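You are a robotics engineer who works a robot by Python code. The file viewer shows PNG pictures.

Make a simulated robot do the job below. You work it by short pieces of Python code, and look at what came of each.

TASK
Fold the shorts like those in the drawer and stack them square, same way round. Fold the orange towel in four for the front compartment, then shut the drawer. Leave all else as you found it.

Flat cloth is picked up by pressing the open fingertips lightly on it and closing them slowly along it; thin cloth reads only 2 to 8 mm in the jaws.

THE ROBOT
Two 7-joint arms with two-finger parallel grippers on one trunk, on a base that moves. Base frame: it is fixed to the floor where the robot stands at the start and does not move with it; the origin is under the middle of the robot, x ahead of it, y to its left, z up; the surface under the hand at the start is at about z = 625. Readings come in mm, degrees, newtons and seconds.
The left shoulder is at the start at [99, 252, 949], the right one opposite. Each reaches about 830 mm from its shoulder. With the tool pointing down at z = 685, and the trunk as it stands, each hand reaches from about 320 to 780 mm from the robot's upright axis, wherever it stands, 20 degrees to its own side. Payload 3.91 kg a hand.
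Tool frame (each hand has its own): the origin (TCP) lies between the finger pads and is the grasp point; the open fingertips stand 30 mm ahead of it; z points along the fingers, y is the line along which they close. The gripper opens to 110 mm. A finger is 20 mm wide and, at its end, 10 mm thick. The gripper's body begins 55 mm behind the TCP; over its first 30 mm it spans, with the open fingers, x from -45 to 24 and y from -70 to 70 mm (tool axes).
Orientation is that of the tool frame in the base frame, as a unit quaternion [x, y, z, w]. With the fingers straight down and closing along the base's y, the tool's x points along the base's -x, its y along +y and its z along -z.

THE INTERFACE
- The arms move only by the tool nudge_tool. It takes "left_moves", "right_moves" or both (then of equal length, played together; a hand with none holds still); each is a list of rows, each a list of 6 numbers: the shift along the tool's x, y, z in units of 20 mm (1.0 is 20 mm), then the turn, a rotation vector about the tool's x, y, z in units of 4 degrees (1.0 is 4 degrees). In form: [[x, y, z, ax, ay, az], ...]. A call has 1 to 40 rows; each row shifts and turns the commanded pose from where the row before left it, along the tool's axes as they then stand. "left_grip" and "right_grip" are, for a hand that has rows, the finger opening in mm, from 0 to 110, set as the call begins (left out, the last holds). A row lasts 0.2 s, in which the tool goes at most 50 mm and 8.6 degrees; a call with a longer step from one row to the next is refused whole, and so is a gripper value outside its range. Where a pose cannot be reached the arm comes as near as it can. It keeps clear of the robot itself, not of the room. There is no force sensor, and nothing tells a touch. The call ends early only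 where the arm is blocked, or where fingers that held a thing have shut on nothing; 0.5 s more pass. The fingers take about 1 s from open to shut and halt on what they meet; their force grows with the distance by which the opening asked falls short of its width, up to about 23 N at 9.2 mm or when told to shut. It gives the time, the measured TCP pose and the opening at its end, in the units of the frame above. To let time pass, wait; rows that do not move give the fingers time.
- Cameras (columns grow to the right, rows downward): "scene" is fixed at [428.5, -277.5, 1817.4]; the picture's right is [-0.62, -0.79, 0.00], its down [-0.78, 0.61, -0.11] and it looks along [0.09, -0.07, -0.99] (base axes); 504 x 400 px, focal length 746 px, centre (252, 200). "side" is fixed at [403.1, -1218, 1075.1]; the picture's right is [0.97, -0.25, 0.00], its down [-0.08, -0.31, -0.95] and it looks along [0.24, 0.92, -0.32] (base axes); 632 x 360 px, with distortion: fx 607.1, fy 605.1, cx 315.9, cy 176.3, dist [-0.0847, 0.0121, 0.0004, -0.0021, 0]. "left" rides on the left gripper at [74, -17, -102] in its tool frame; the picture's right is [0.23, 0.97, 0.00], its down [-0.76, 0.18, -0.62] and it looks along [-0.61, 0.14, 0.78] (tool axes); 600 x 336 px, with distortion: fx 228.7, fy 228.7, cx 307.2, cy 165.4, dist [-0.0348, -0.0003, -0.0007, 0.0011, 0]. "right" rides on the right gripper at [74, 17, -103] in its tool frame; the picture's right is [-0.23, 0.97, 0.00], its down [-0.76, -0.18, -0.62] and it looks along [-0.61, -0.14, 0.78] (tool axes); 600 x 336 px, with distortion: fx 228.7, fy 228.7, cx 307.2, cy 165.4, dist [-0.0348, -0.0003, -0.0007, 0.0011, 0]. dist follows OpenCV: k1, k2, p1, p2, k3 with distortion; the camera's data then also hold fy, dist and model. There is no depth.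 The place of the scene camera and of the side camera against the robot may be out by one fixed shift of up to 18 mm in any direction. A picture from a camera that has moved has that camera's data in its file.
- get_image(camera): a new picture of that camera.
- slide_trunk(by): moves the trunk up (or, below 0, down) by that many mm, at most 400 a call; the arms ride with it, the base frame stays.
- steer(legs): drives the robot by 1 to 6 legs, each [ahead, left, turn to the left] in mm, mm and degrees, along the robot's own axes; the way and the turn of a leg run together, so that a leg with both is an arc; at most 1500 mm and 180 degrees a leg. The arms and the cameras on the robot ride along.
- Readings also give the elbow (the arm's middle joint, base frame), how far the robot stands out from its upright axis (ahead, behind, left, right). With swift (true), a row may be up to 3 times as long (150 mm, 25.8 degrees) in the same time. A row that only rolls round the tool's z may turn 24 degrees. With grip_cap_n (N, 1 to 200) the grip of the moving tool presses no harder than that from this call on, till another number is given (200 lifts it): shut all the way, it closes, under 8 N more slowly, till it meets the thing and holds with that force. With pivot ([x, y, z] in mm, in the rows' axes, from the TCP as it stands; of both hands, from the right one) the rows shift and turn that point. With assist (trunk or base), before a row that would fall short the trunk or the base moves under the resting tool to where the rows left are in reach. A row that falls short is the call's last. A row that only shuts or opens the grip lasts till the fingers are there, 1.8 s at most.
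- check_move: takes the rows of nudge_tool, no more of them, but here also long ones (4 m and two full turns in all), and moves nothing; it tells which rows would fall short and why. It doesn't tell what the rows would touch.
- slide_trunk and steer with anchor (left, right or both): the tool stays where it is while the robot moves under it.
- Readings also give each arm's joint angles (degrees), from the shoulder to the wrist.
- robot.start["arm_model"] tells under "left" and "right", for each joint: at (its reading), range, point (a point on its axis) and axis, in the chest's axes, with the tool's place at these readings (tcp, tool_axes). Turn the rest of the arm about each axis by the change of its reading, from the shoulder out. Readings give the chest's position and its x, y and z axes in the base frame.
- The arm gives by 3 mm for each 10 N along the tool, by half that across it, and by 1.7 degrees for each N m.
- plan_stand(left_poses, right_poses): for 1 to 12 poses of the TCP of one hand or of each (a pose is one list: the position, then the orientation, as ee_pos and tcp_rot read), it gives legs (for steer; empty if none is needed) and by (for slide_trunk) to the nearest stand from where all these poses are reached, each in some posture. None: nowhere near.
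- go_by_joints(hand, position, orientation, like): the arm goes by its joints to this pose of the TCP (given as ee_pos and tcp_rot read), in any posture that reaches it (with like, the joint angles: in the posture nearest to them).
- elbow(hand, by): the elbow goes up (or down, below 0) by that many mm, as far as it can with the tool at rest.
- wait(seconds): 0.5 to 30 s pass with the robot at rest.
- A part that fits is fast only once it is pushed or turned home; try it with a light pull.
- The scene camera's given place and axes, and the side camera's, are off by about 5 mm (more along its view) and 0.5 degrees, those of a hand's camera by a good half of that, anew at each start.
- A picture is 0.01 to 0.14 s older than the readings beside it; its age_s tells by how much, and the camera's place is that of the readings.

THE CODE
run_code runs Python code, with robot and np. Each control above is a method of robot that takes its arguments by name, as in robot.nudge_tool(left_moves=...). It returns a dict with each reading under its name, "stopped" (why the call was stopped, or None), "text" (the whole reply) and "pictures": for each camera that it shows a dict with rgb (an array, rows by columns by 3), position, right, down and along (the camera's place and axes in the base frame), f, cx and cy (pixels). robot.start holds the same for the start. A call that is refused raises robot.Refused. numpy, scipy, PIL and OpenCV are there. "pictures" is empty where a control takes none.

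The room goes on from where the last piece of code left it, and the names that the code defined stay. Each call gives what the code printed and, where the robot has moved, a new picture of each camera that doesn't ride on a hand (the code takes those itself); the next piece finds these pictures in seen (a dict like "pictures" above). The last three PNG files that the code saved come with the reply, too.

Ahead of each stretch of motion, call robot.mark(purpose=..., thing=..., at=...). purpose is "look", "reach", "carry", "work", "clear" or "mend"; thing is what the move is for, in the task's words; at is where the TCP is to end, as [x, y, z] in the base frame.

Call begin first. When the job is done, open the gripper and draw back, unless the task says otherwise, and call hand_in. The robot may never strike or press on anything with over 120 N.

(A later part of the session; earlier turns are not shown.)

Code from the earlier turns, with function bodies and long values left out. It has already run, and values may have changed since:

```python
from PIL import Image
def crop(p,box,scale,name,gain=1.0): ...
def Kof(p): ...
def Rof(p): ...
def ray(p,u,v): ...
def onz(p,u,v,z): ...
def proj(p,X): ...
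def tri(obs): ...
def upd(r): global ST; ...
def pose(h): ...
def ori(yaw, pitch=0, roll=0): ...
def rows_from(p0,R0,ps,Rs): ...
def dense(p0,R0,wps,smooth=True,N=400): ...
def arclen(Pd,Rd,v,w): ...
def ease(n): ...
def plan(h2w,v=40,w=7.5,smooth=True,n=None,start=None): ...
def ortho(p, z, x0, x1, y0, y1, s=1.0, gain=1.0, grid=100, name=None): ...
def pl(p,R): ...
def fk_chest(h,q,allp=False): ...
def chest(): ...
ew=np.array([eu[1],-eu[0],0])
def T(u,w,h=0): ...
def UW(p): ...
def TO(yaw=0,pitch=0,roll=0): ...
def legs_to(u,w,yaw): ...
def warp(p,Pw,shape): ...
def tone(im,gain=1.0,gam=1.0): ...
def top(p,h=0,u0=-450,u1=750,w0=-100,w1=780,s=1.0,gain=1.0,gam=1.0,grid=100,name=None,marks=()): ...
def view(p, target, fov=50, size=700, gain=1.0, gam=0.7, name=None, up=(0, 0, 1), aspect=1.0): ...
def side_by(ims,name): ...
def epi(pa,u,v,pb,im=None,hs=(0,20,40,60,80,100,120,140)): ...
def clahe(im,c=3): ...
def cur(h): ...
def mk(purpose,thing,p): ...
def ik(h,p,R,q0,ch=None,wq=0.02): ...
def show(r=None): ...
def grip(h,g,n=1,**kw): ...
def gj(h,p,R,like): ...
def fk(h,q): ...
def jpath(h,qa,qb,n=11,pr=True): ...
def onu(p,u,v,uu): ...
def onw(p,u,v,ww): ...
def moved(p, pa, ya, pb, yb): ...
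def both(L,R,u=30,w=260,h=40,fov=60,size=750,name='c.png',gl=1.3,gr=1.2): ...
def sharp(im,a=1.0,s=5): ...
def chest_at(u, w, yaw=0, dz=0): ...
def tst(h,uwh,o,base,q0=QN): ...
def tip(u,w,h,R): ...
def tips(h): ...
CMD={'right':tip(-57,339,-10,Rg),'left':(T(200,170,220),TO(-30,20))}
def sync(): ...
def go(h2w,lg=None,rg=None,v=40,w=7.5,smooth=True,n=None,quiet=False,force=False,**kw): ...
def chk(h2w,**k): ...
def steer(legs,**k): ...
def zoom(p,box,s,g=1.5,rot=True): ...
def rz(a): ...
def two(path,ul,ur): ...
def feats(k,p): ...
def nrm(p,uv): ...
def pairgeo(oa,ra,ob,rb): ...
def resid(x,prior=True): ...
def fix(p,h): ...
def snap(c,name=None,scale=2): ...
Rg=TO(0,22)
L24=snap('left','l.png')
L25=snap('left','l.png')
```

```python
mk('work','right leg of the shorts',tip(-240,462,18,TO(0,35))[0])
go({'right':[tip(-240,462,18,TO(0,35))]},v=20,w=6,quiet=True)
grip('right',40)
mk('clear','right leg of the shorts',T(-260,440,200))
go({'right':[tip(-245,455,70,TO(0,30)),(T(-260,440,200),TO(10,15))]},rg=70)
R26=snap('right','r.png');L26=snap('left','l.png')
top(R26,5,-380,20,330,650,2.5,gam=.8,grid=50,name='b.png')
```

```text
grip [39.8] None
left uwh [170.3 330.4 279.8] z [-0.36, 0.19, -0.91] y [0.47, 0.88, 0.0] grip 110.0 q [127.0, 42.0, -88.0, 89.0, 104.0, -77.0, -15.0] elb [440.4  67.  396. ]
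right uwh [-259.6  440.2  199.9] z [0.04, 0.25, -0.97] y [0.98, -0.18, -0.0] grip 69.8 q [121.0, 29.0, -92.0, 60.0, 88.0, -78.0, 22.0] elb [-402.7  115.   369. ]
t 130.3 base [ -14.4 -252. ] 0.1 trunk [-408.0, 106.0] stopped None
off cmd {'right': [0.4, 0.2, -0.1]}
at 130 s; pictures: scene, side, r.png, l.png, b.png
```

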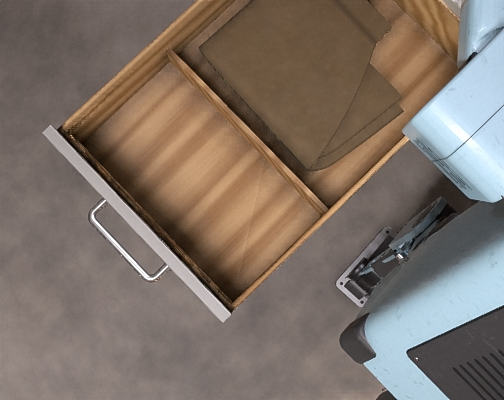

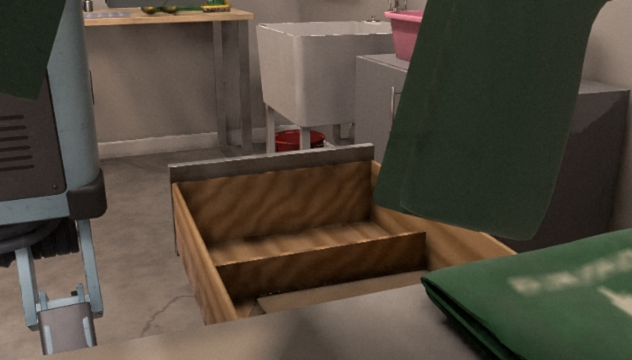

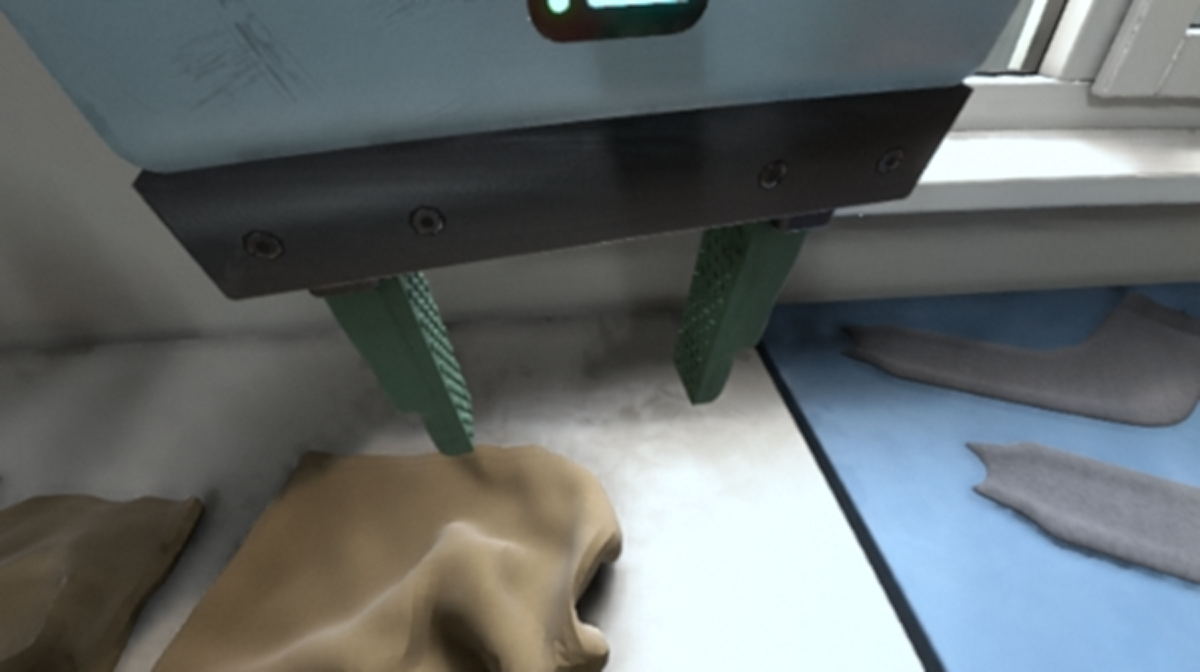

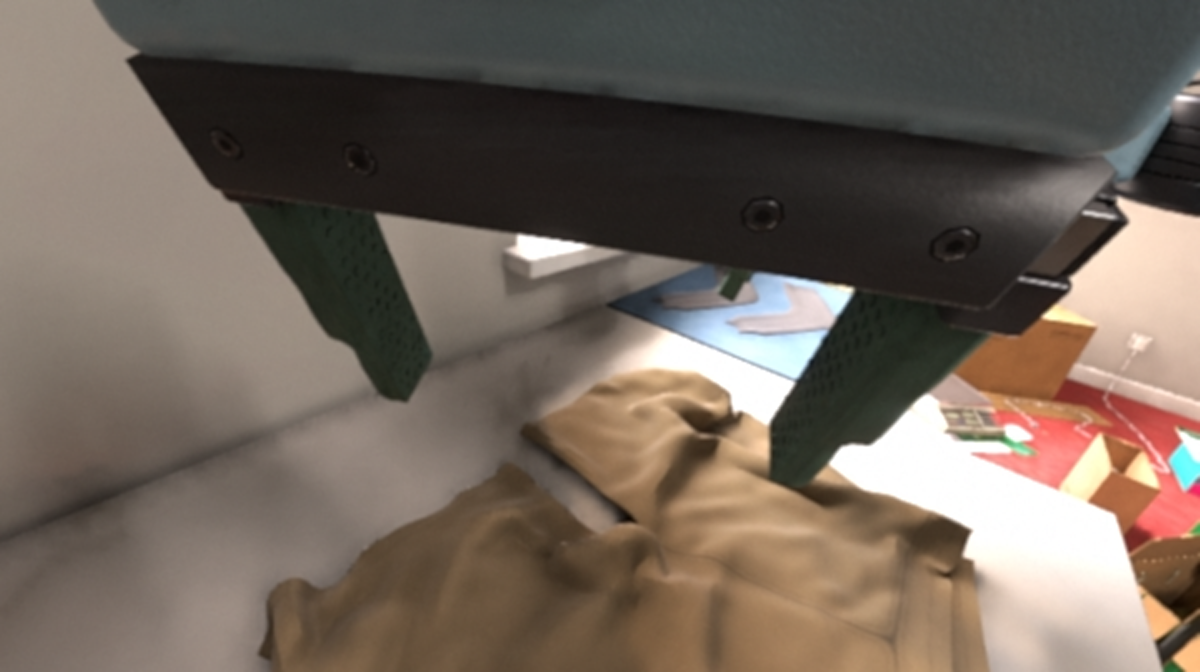

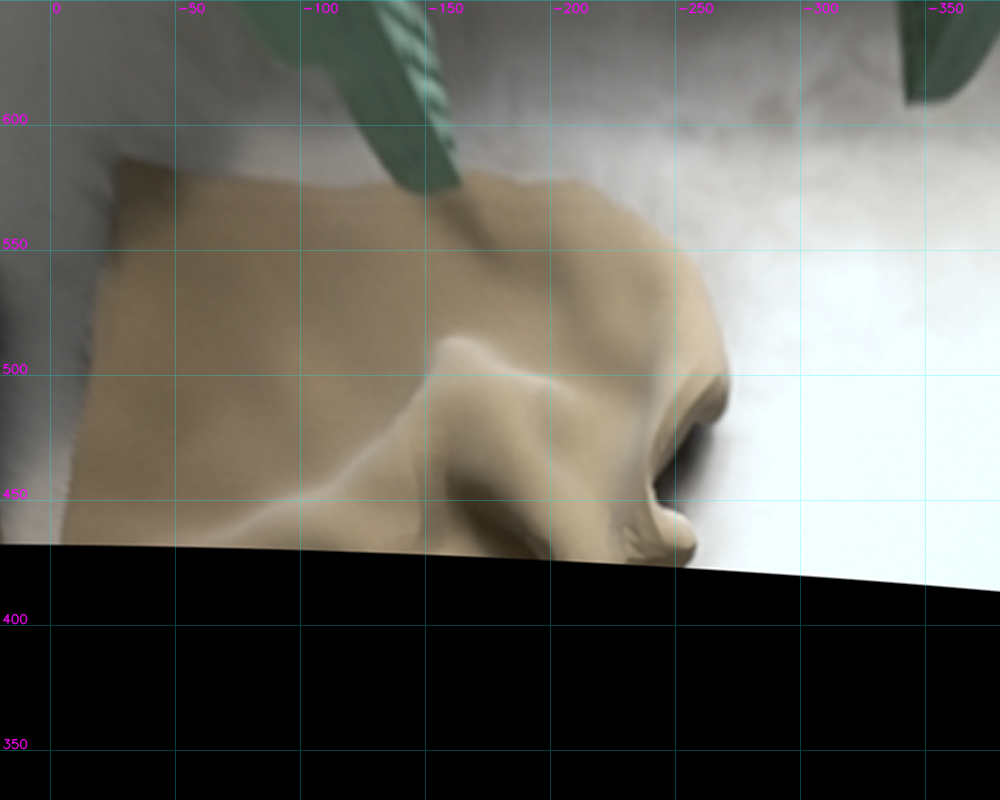

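```python
Rg=TO(0,42)
mk('reach','right hem of the shorts',tip(-200,548,6,Rg)[0])
go({'right':[tip(-203,535,70,Rg),tip(-200,548,6,Rg)],'left':[(T(160,390,250),TO(-66,26))]},rg=50,v=28)
grip('right',0)
mk('work','right hem of the shorts',tip(-205,545,95,TO(0,50))[0])
go({'right':[tip(-205,545,95,TO(0,50))]},v=22,w=6)
R27=snap('right','r.png');L27=snap('left','l.png')
v=view(L27,T(-200,530,50),36,800,1.2,name='c.png')
```

```text
left uwh [160.5 390.3 251. ] z [-0.4, 0.18, -0.9] y [0.41, 0.91, 0.0] grip 110.0 q [122.0, 34.0, -86.0, 71.0, 105.0, -76.0, -29.0] elb [398.3  98.9 375.1]
right uwh [-199.3  527.8   31.9] z [0.01, 0.67, -0.74] y [1.0, -0.0, 0.01] grip 49.5 q [103.0, 14.0, -98.0, 43.0, 58.0, -39.0, 48.0] elb [-318.8  130.4  263. ]
t 133.2 base [ -14.4 -252. ] 0.1 trunk [-408.0, 106.0] stopped None
off cmd {'right': [0.7, -0.2, 3.6], 'left': [0.5, 0.3, 1.0]}
grip [4.5] None
left uwh [160.  391.7 250.5] z [-0.4, 0.18, -0.9] y [0.41, 0.91, 0.0] grip 110.0 q [122.0, 34.0, -86.0, 71.0, 105.0, -76.0, -29.0] elb [398.3  98.9 375.1]
right uwh [-205.2  521.6  114.2] z [-0.0, 0.77, -0.64] y [1.0, 0.0, -0.0] grip 4.5 q [110.0, 24.0, -99.0, 62.0, 46.0, -44.0, 63.0] elb [-371.6  125.2  303.6]
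t 136.3 base [ -14.4 -252. ] 0.1 trunk [-408.0, 106.0] stopped None
off cmd {'right': [-0.2, -0.4, -0.1]}
at 136 s; pictures: scene, side, r.png, l.png, c.png
```

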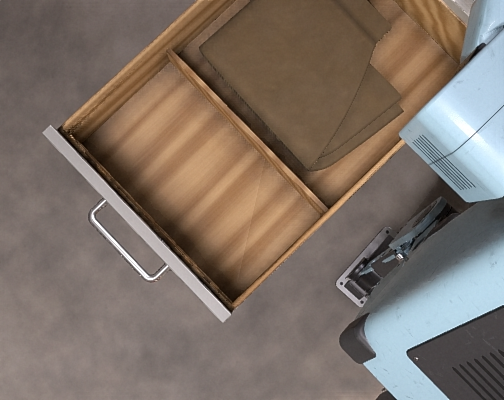

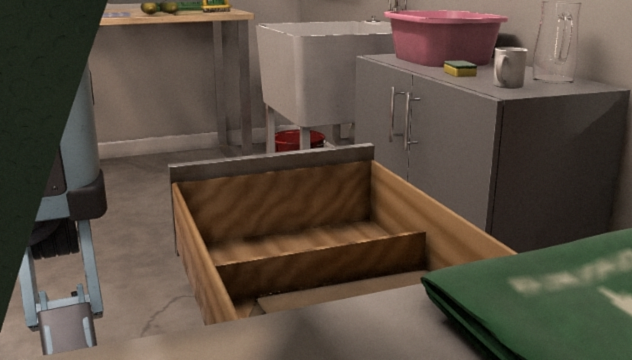

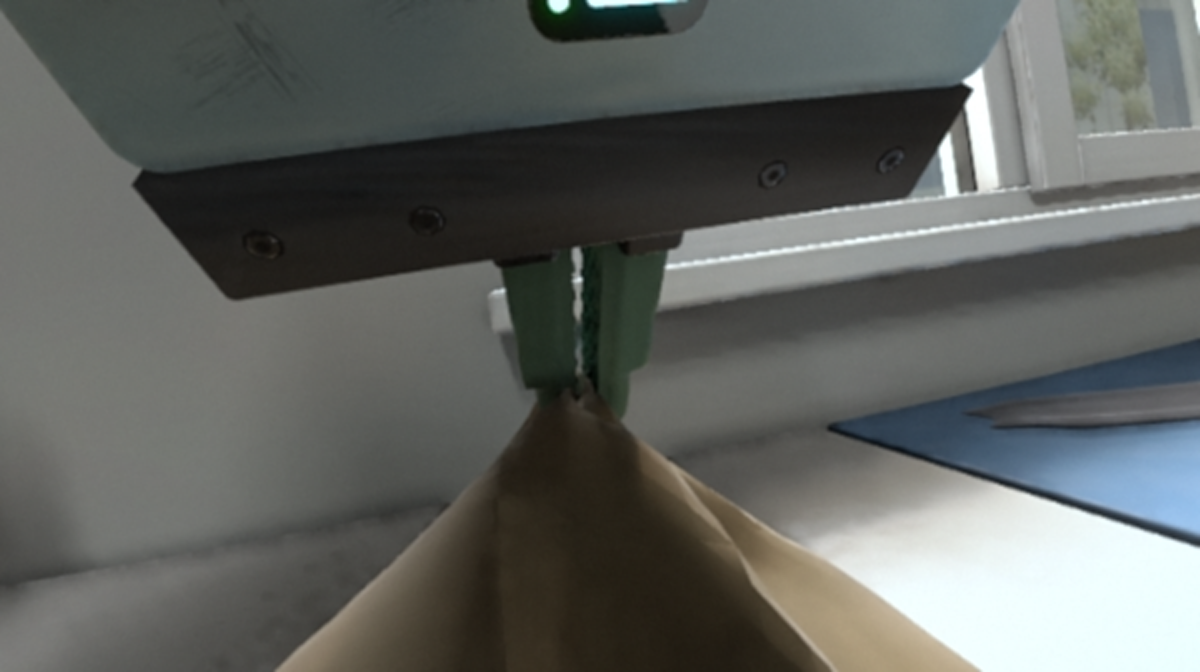

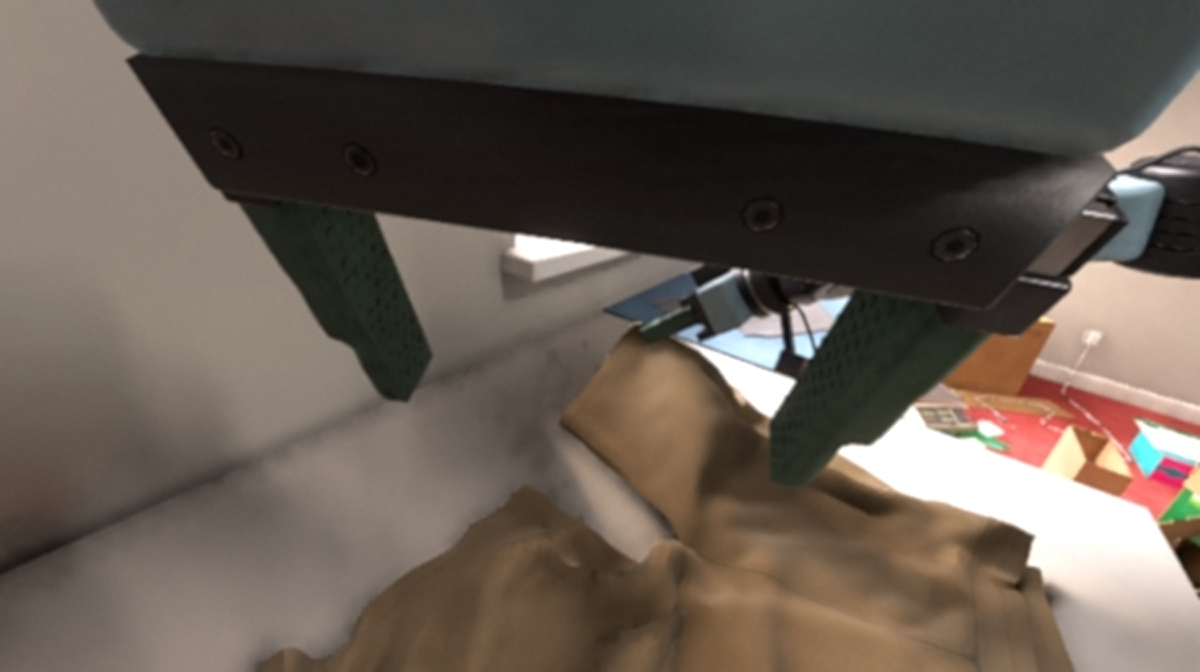

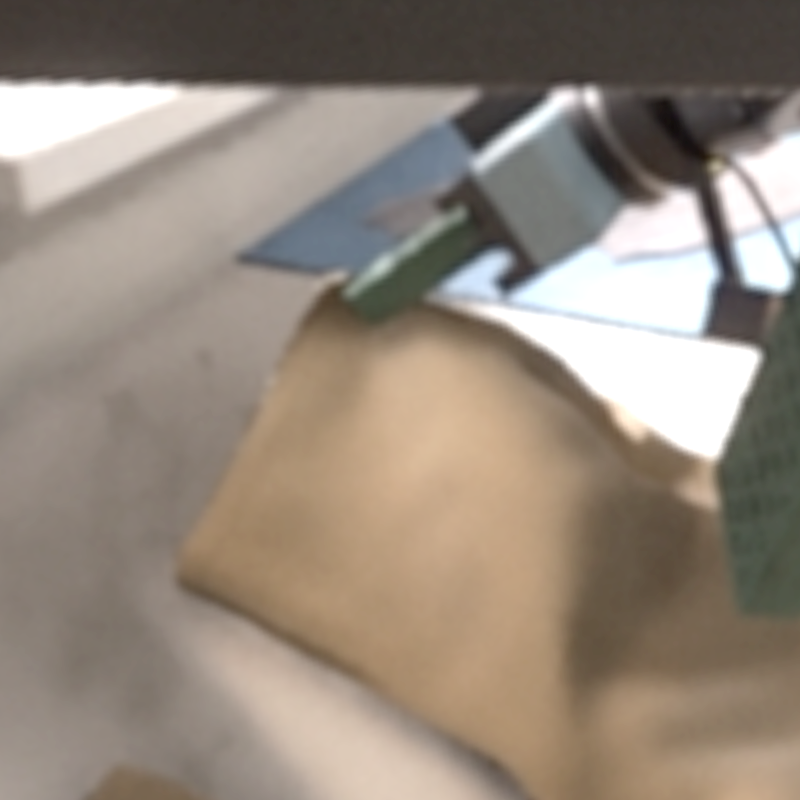

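```python
mk('work','right hem of the shorts',tip(-208,556,14,TO(0,44))[0])
go({'right':[tip(-185,540,55,TO(0,48)),tip(-160,535,18,TO(0,44)),tip(-208,556,14,TO(0,44))]},v=16,w=6)
R28=snap('right','r.png')
grip('right',36)
mk('clear','right hem of the shorts',T(-200,330,330))
go({'right':[tip(-210,540,70,TO(0,40)),(T(-200,330,330),TO(15,5))],'left':[(T(130,230,400),TO(-20,-2))]},rg=80)
R28=snap('right');L28=snap('left')
top(L28,5,-380,330,80,650,1.5,gam=.75,grid=50,name='a.png');top(R28,5,-380,330,80,650,1.5,gam=.8,grid=50,name='b.png')
```

```text
left uwh [160.  391.6 250.5] z [-0.4, 0.18, -0.9] y [0.41, 0.91, 0.0] grip 110.0 q [122.0, 34.0, -86.0, 71.0, 105.0, -76.0, -29.0] elb [398.3  98.9 375.1]
right uwh [-207.   535.2   35.5] z [-0.0, 0.69, -0.72] y [1.0, 0.0, 0.0] grip 4.5 q [102.0, 14.0, -97.0, 41.0, 57.0, -38.0, 48.0] elb [-319.7  130.2  262.1]
t 138.9 base [ -14.4 -252. ] 0.1 trunk [-408.0, 106.0] stopped None
off cmd {'right': [1.0, 0.1, -0.1]}
grip [36.2] None
left uwh [130.1 231.  400.3] z [0.02, -0.03, -1.0] y [0.94, 0.34, 0.01] grip 110.0 q [148.0, 28.0, -93.0, 87.0, 119.0, -106.0, 41.0] elb [370.9  68.7 504. ]
right uwh [-200.2  329.8  329.8] z [0.02, 0.09, -1.0] y [0.97, -0.26, 0.0] grip 80.0 q [134.0, 31.0, -88.0, 78.0, 100.0, -100.0, 33.0] elb [-410.    97.1  438.1]
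t 146.8 base [ -14.4 -252. ] 0.1 trunk [-408.0, 106.0] stopped None
off cmd {'right': [-0.2, -0.2, -0.2], 'left': [0.1, 1.0, 0.3]}
at 147 s; pictures: scene, side, r.png, a.png, b.png
```

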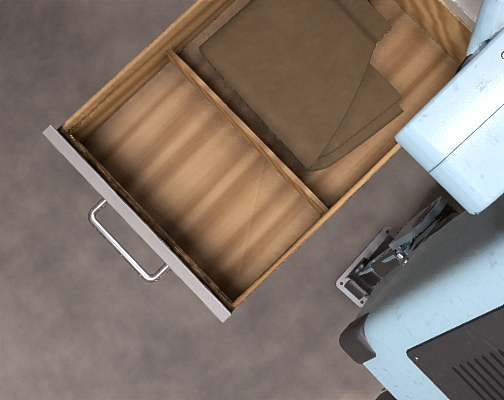

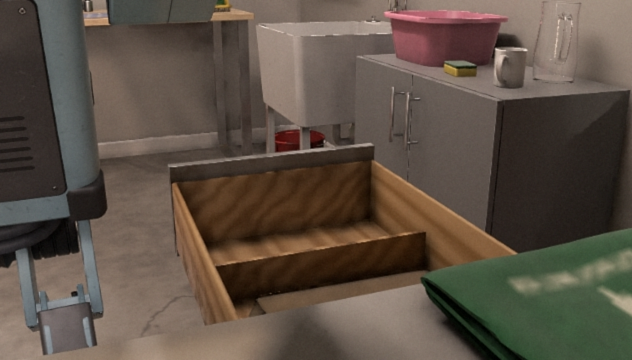

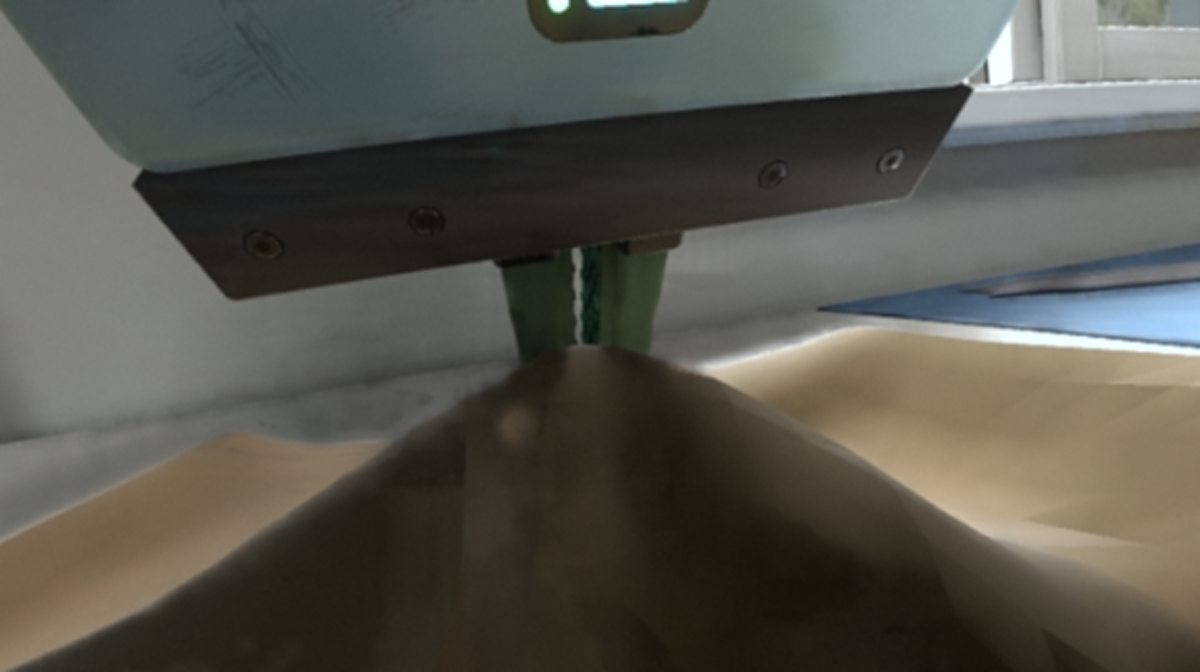

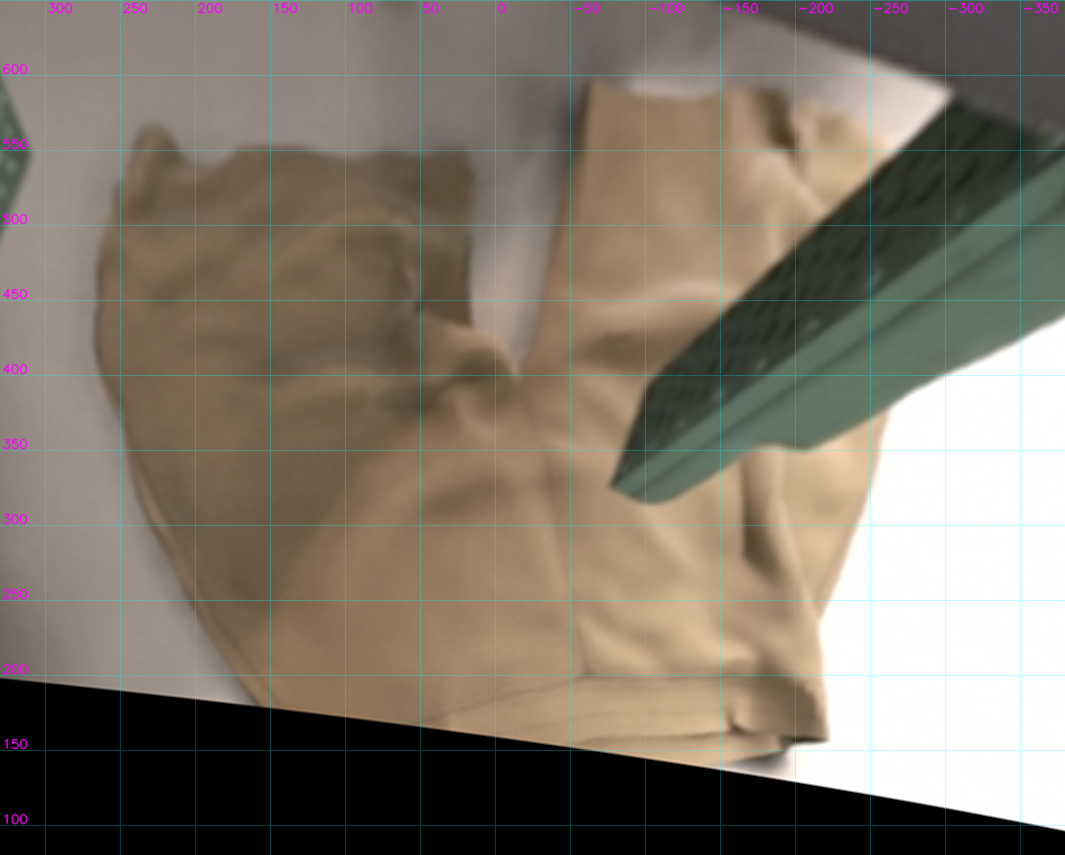

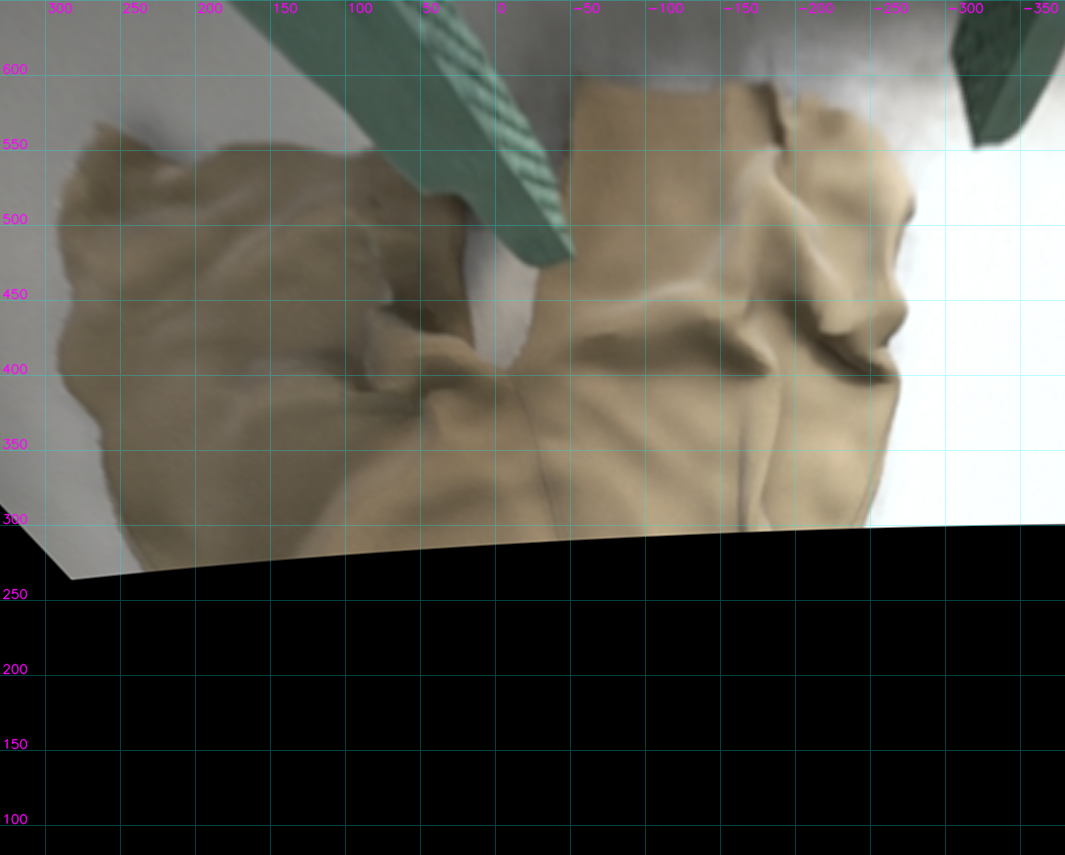

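```python
mk('look','right edge of the shorts',T(-350,400,120))
go({'right':[(T(-350,400,120),TO(80,18))]},rg=110)
R29=snap('right','r.png')
v=view(R29,T(-240,400,10),85,700,1.1,gam=.8,aspect=2); Image.fromarray(clahe(v['rgb'],1.5)).save('a.png')
```

```text
left uwh [130.1 231.3 400.5] z [0.02, -0.03, -1.0] y [0.94, 0.34, 0.0] grip 110.0 q [148.0, 29.0, -93.0, 87.0, 119.0, -105.0, 41.0] elb [370.9  68.7 504. ]
right uwh [-350.5  400.1  120. ] z [0.31, 0.05, -0.95] y [0.17, -0.98, 0.0] grip 110.0 q [108.0, 39.0, -82.0, 54.0, 100.0, -82.0, -68.0] elb [-455.    84.5  311. ]
t 149.4 base [ -14.4 -252. ] 0.1 trunk [-408.0, 106.0] stopped None
off cmd {'right': [-0.5, 0.1, 0.0]}
at 149 s; pictures: scene, side, r.png, a.png
```

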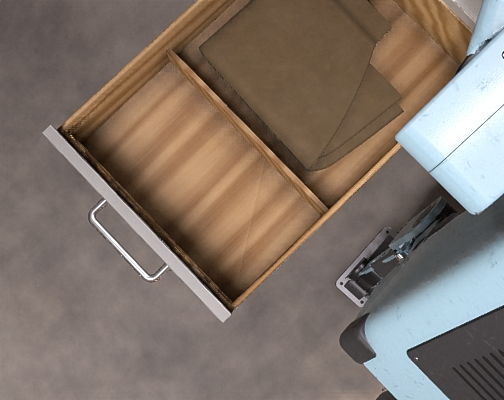

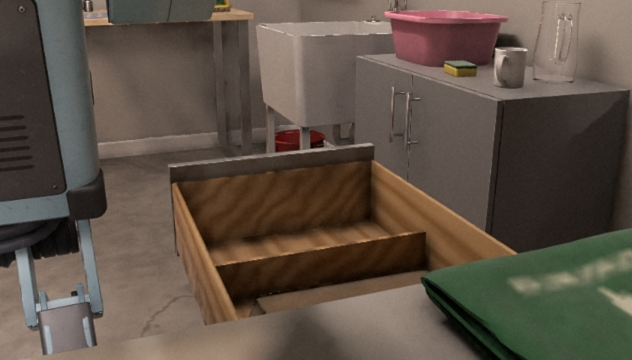

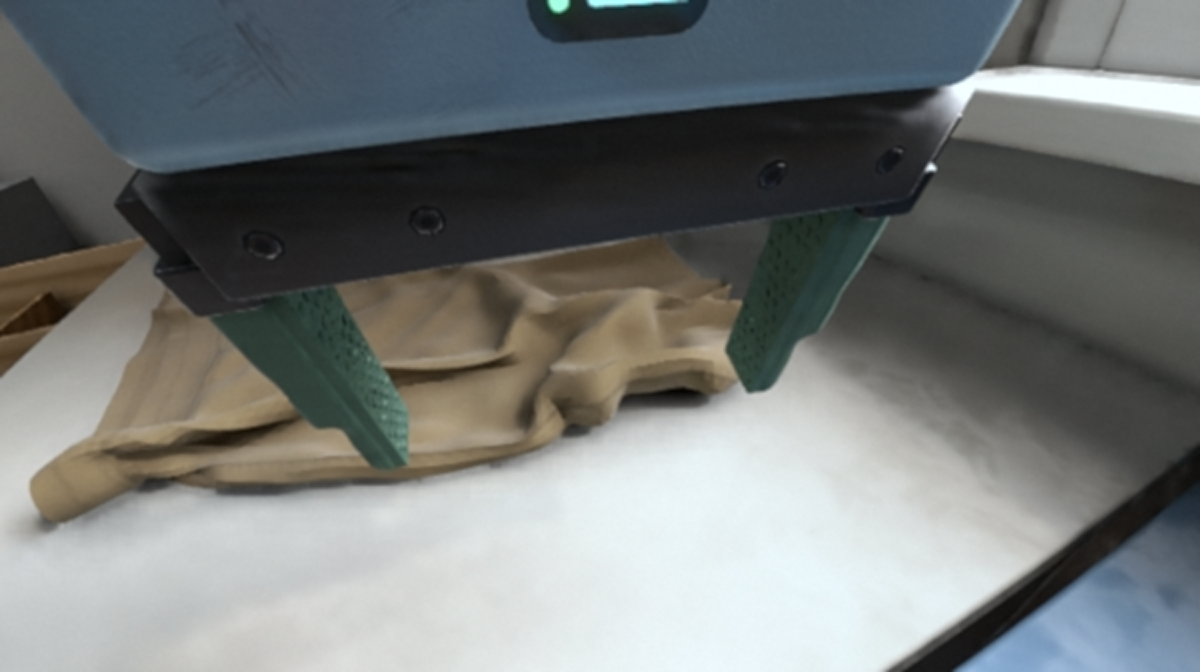

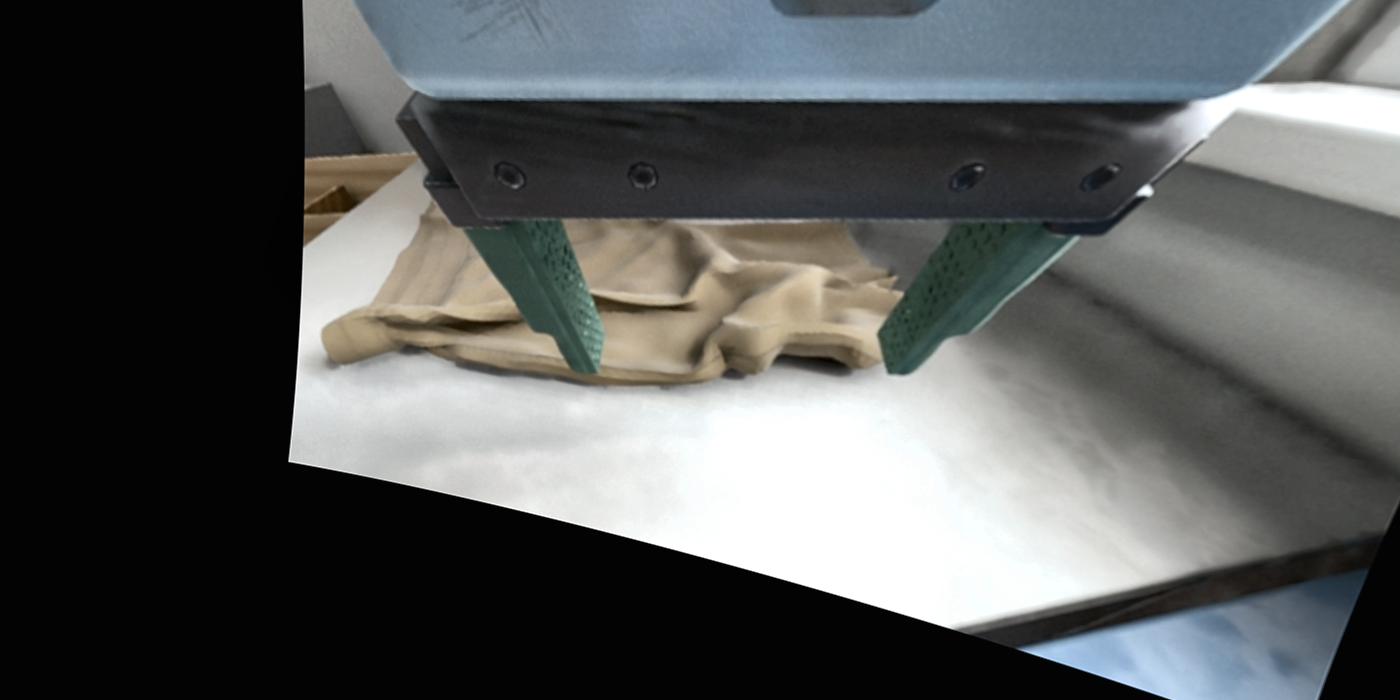

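```python
v=view(R29,T(-250,480,15),34,600,1.1,gam=.8,aspect=2); a1=sharp(clahe(v['rgb'],2))
v2=view(R29,T(-215,230,15),30,600,1.1,gam=.8,aspect=2); a2=sharp(clahe(v2['rgb'],2))
Image.fromarray(np.vstack([a1,a2])).save('a.png')
top(R29,10,-380,-50,80,650,2,gam=.8,grid=50,name='b.png')
```

```text
at 149 s; pictures: a.png, b.png
```

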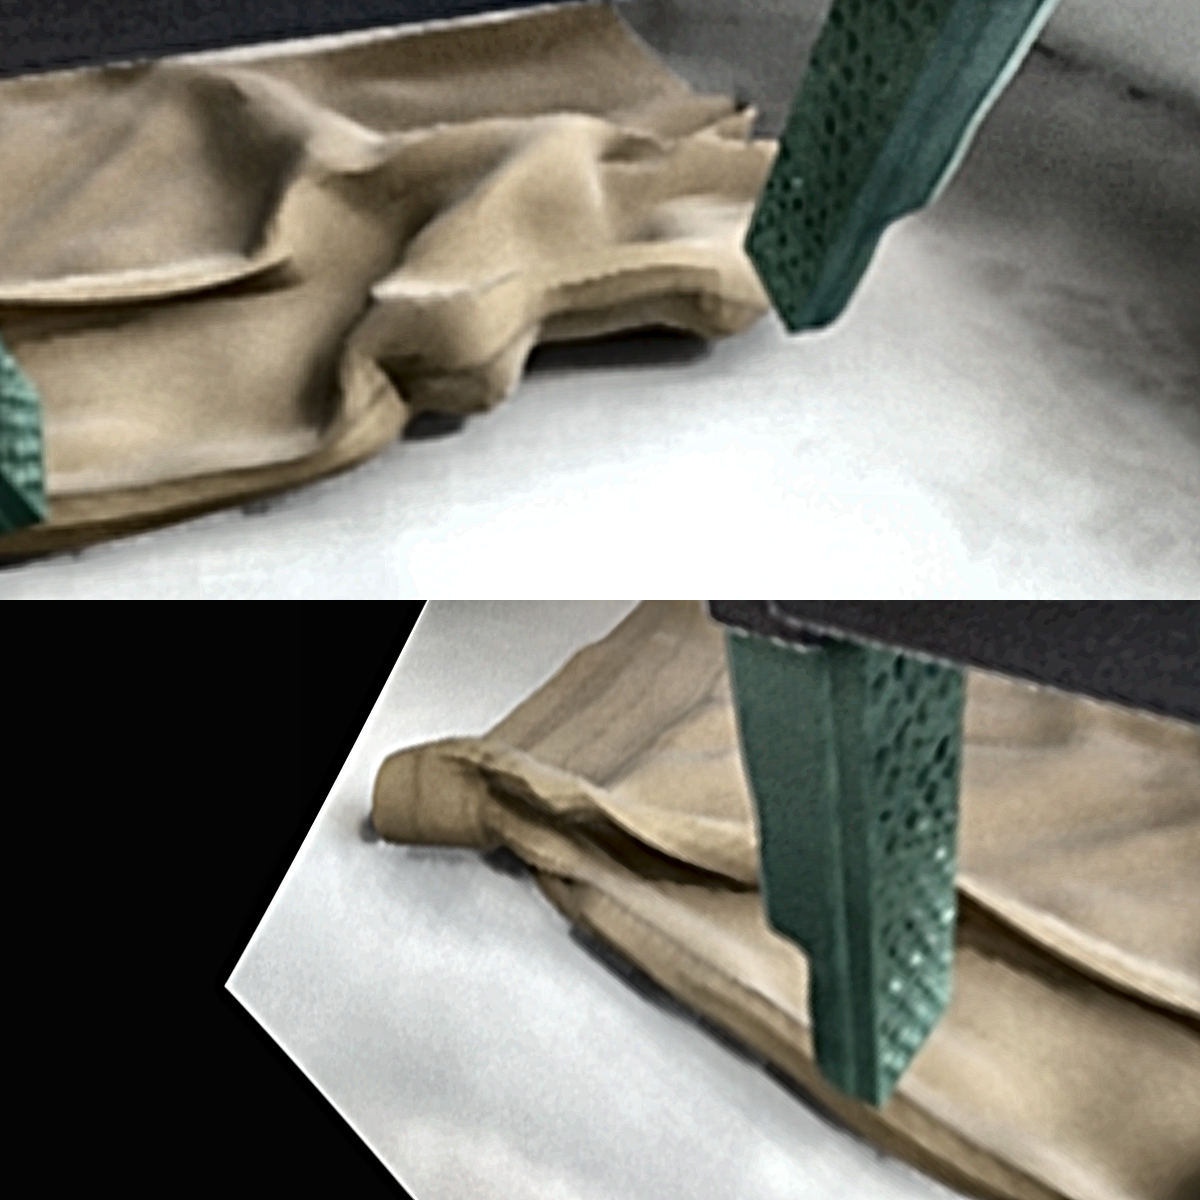

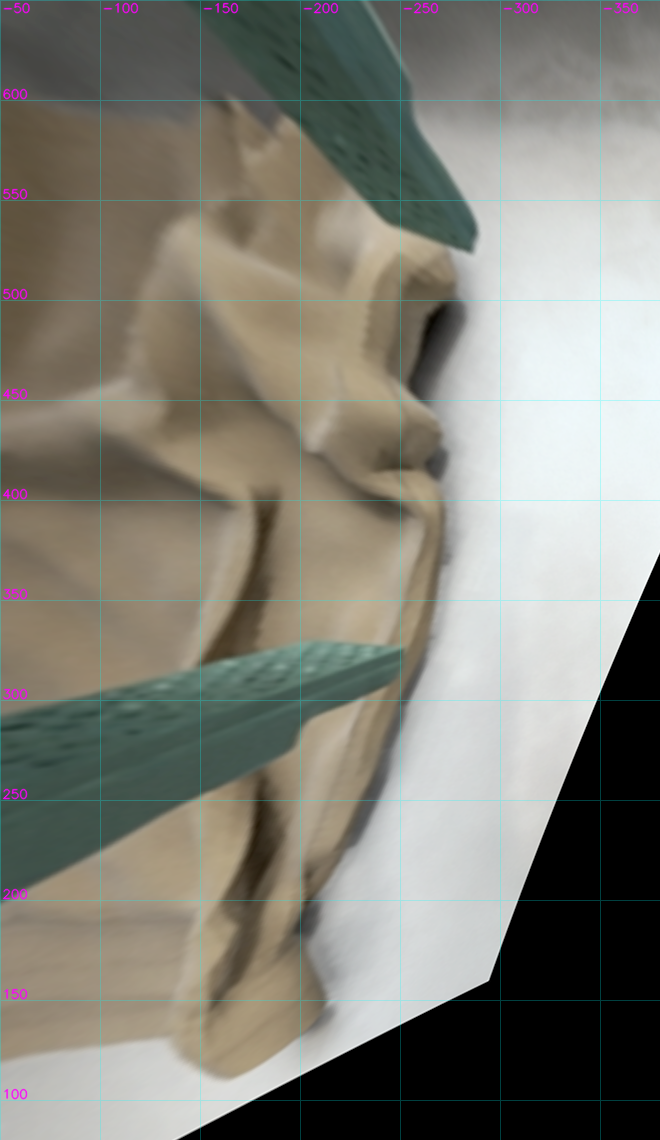

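```python
Rp=TO(-30,10); Rg=TO(85,8)
mk('reach','shorts',tip(-226,300,0,Rg)[0])
go({'left':[tip(25,232,70,Rp),tip(20,235,-1,Rp)],'right':[tip(-236,305,60,Rg),tip(-226,300,2,Rg)]},lg=14,rg=30,v=35)
print(tips('left'),tips('right'))
mk('work','shorts',tip(-275,302,2,Rg)[0])
go({'right':[tip(-275,302,2,Rg)]},v=14)
mk('reach','right hem of the shorts',T(-300,420,140))
go({'right':[tip(-285,310,50,Rg),(T(-310,400,170),TO(60,18))]},rg=80)
R30=snap('right','r.png')
top(R30,8,-380,0,80,650,2,gam=.8,grid=50,name='b.png')
```

```text
left uwh [ 22.9 231.2  29.6] z [-0.09, 0.15, -0.98] y [0.86, 0.5, -0.0] grip 14.5 q [116.0, 19.0, -112.0, 100.0, 77.0, -63.0, 55.0] elb [317.3 131.7 330. ]
right uwh [-230.3  300.    35. ] z [0.14, 0.01, -0.99] y [0.09, -1.0, -0.0] grip 29.8 q [104.0, 41.0, -92.0, 88.0, 86.0, -73.0, -38.0] elb [-462.    75.7  283.9]
t 152.5 base [ -14.4 -252.1] 0.1 trunk [-408.0, 106.0] stopped None
off cmd {'left': [0.2, 0.7, 1.1], 'right': [-0.1, 0.3, 3.3]}
[ 20.2 235.7   0.1] [-226.1  300.4    5.3]
left uwh [ 23.  231.1  29.6] z [-0.09, 0.15, -0.98] y [0.87, 0.5, -0.0] grip 13.5 q [116.0, 19.0, -111.0, 100.0, 77.0, -63.0, 55.0] elb [318.2 131.8 328.9]
right uwh [-276.7  302.3   34.9] z [0.15, 0.01, -0.99] y [0.08, -1.0, -0.0] grip 29.8 q [104.0, 46.0, -93.0, 87.0, 88.0, -72.0, -44.0] elb [-485.4   58.2  289.9]
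t 154.3 base [ -14.4 -252. ] 0.1 trunk [-408.0, 106.0] stopped None
off cmd {'right': [2.5, 0.7, 3.2]}
left uwh [ 22.7 231.6  29.3] z [-0.09, 0.15, -0.98] y [0.87, 0.5, -0.0] grip 13.5 q [116.0, 19.0, -111.0, 100.0, 77.0, -63.0, 55.0] elb [318.2 131.8 328.9]
right uwh [-309.9  400.5  170.1] z [0.27, 0.15, -0.95] y [0.5, -0.87, 0.0] grip 80.0 q [114.0, 41.0, -84.0, 66.0, 97.0, -78.0, -36.0] elb [-463.4   80.5  335.1]
t 155.9 base [ -14.4 -252. ] 0.1 trunk [-408.0, 106.0] stopped None
off cmd {'right': [0.1, 0.5, 0.1]}
at 156 s; pictures: scene, side, r.png, b.png
```

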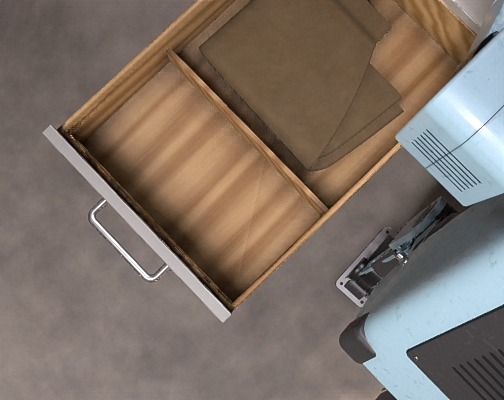

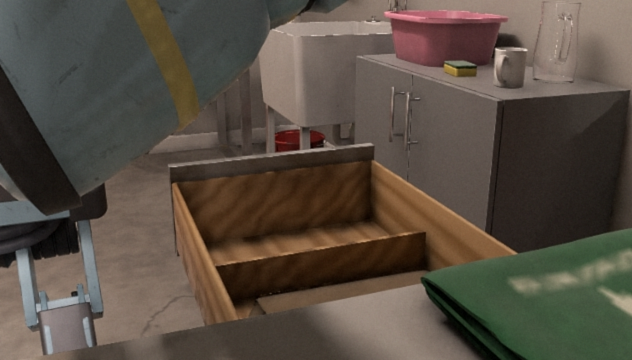

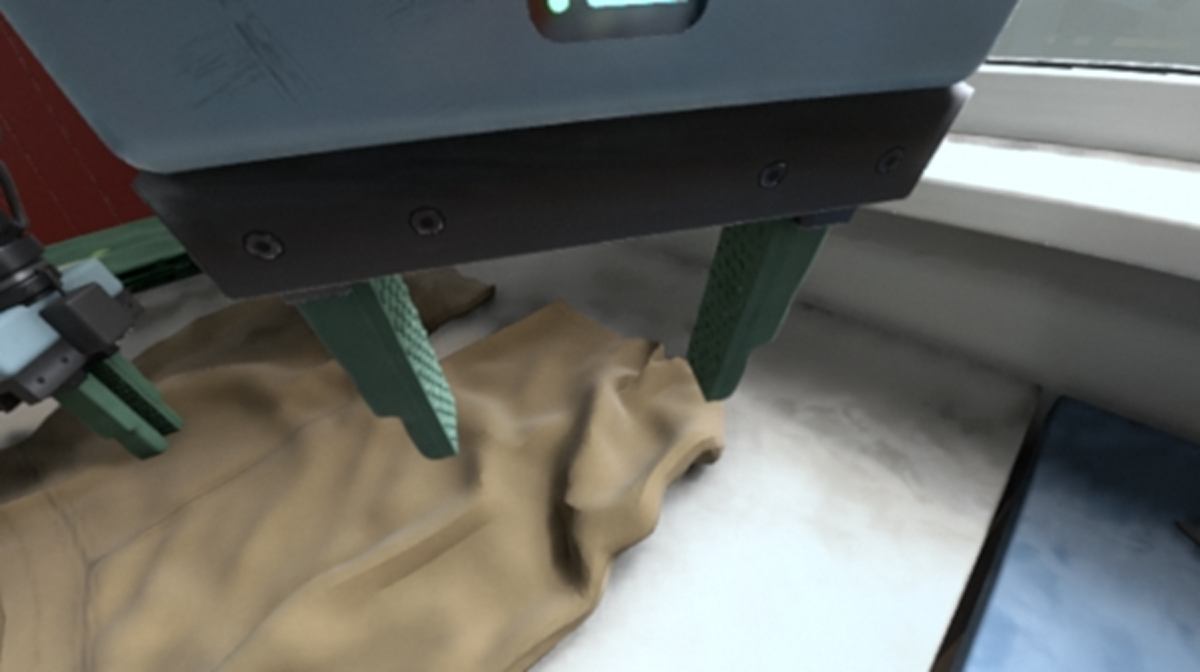

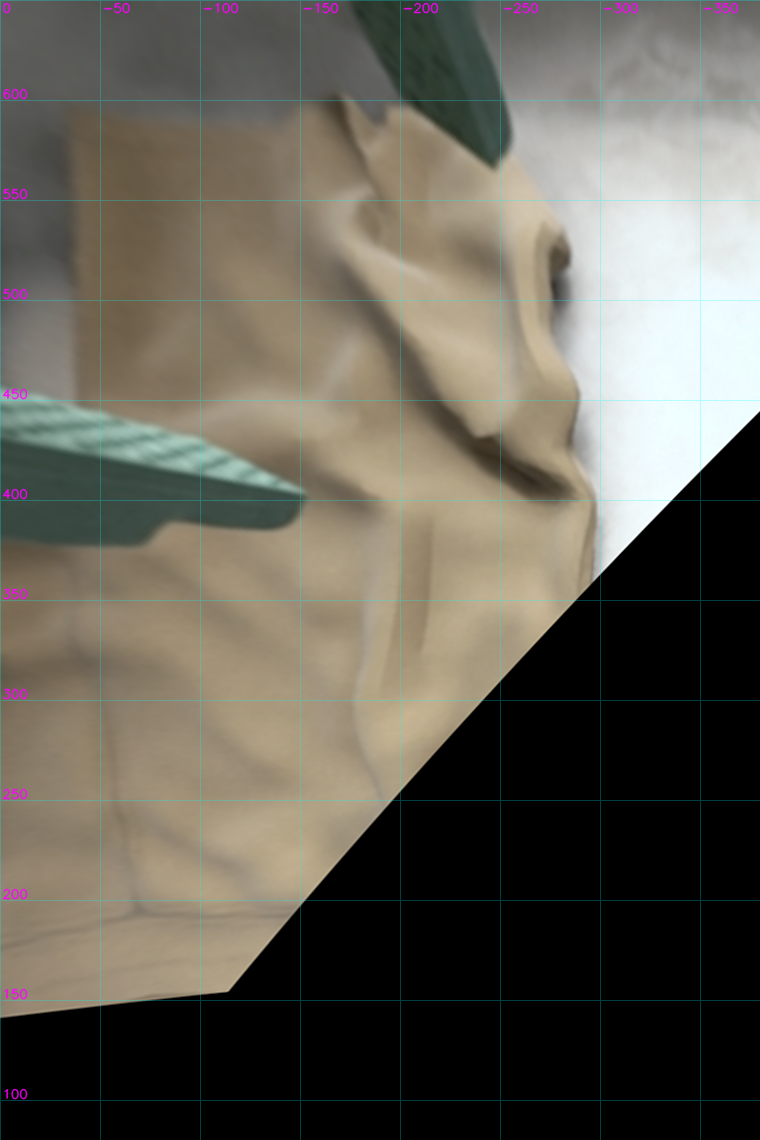

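```python
mk('reach','right hem of the shorts',T(-240,530,30))
r=steer([[70,0,0]],anchor='left')
print(tips('left'))
CMD['left']=tip(20,235,-1,Rp)
Rg=TO(-10,38)
R31=snap('right','r.png')
top(R31,8,-380,0,300,680,2.5,gam=.8,grid=50,name='b.png')
chk({'right':[tip(-243,545,60,Rg),tip(-243,552,6,Rg),tip(-285,600,6,Rg)]})
```

```text
left uwh [ 24.4 230.8  29.6] z [-0.09, 0.15, -0.98] y [0.87, 0.5, -0.0] grip 13.5 q [116.0, 20.0, -113.0, 114.0, 70.0, -65.0, 69.0] elb [327.6 198.1 331.1]
right uwh [-308.2  469.8  170.2] z [0.27, 0.15, -0.95] y [0.5, -0.87, 0.0] grip 80.0 q [114.0, 42.0, -84.0, 66.0, 97.0, -78.0, -36.0] elb [-463.6  151.   335.1]
t 158.0 base [ -14.4 -181.3] 0.2 trunk [-408.0, 106.0] stopped None
[ 21.6 235.4   0.1]
15 rows: every row is in reach
at 158 s; pictures: scene, side, r.png, b.png
```

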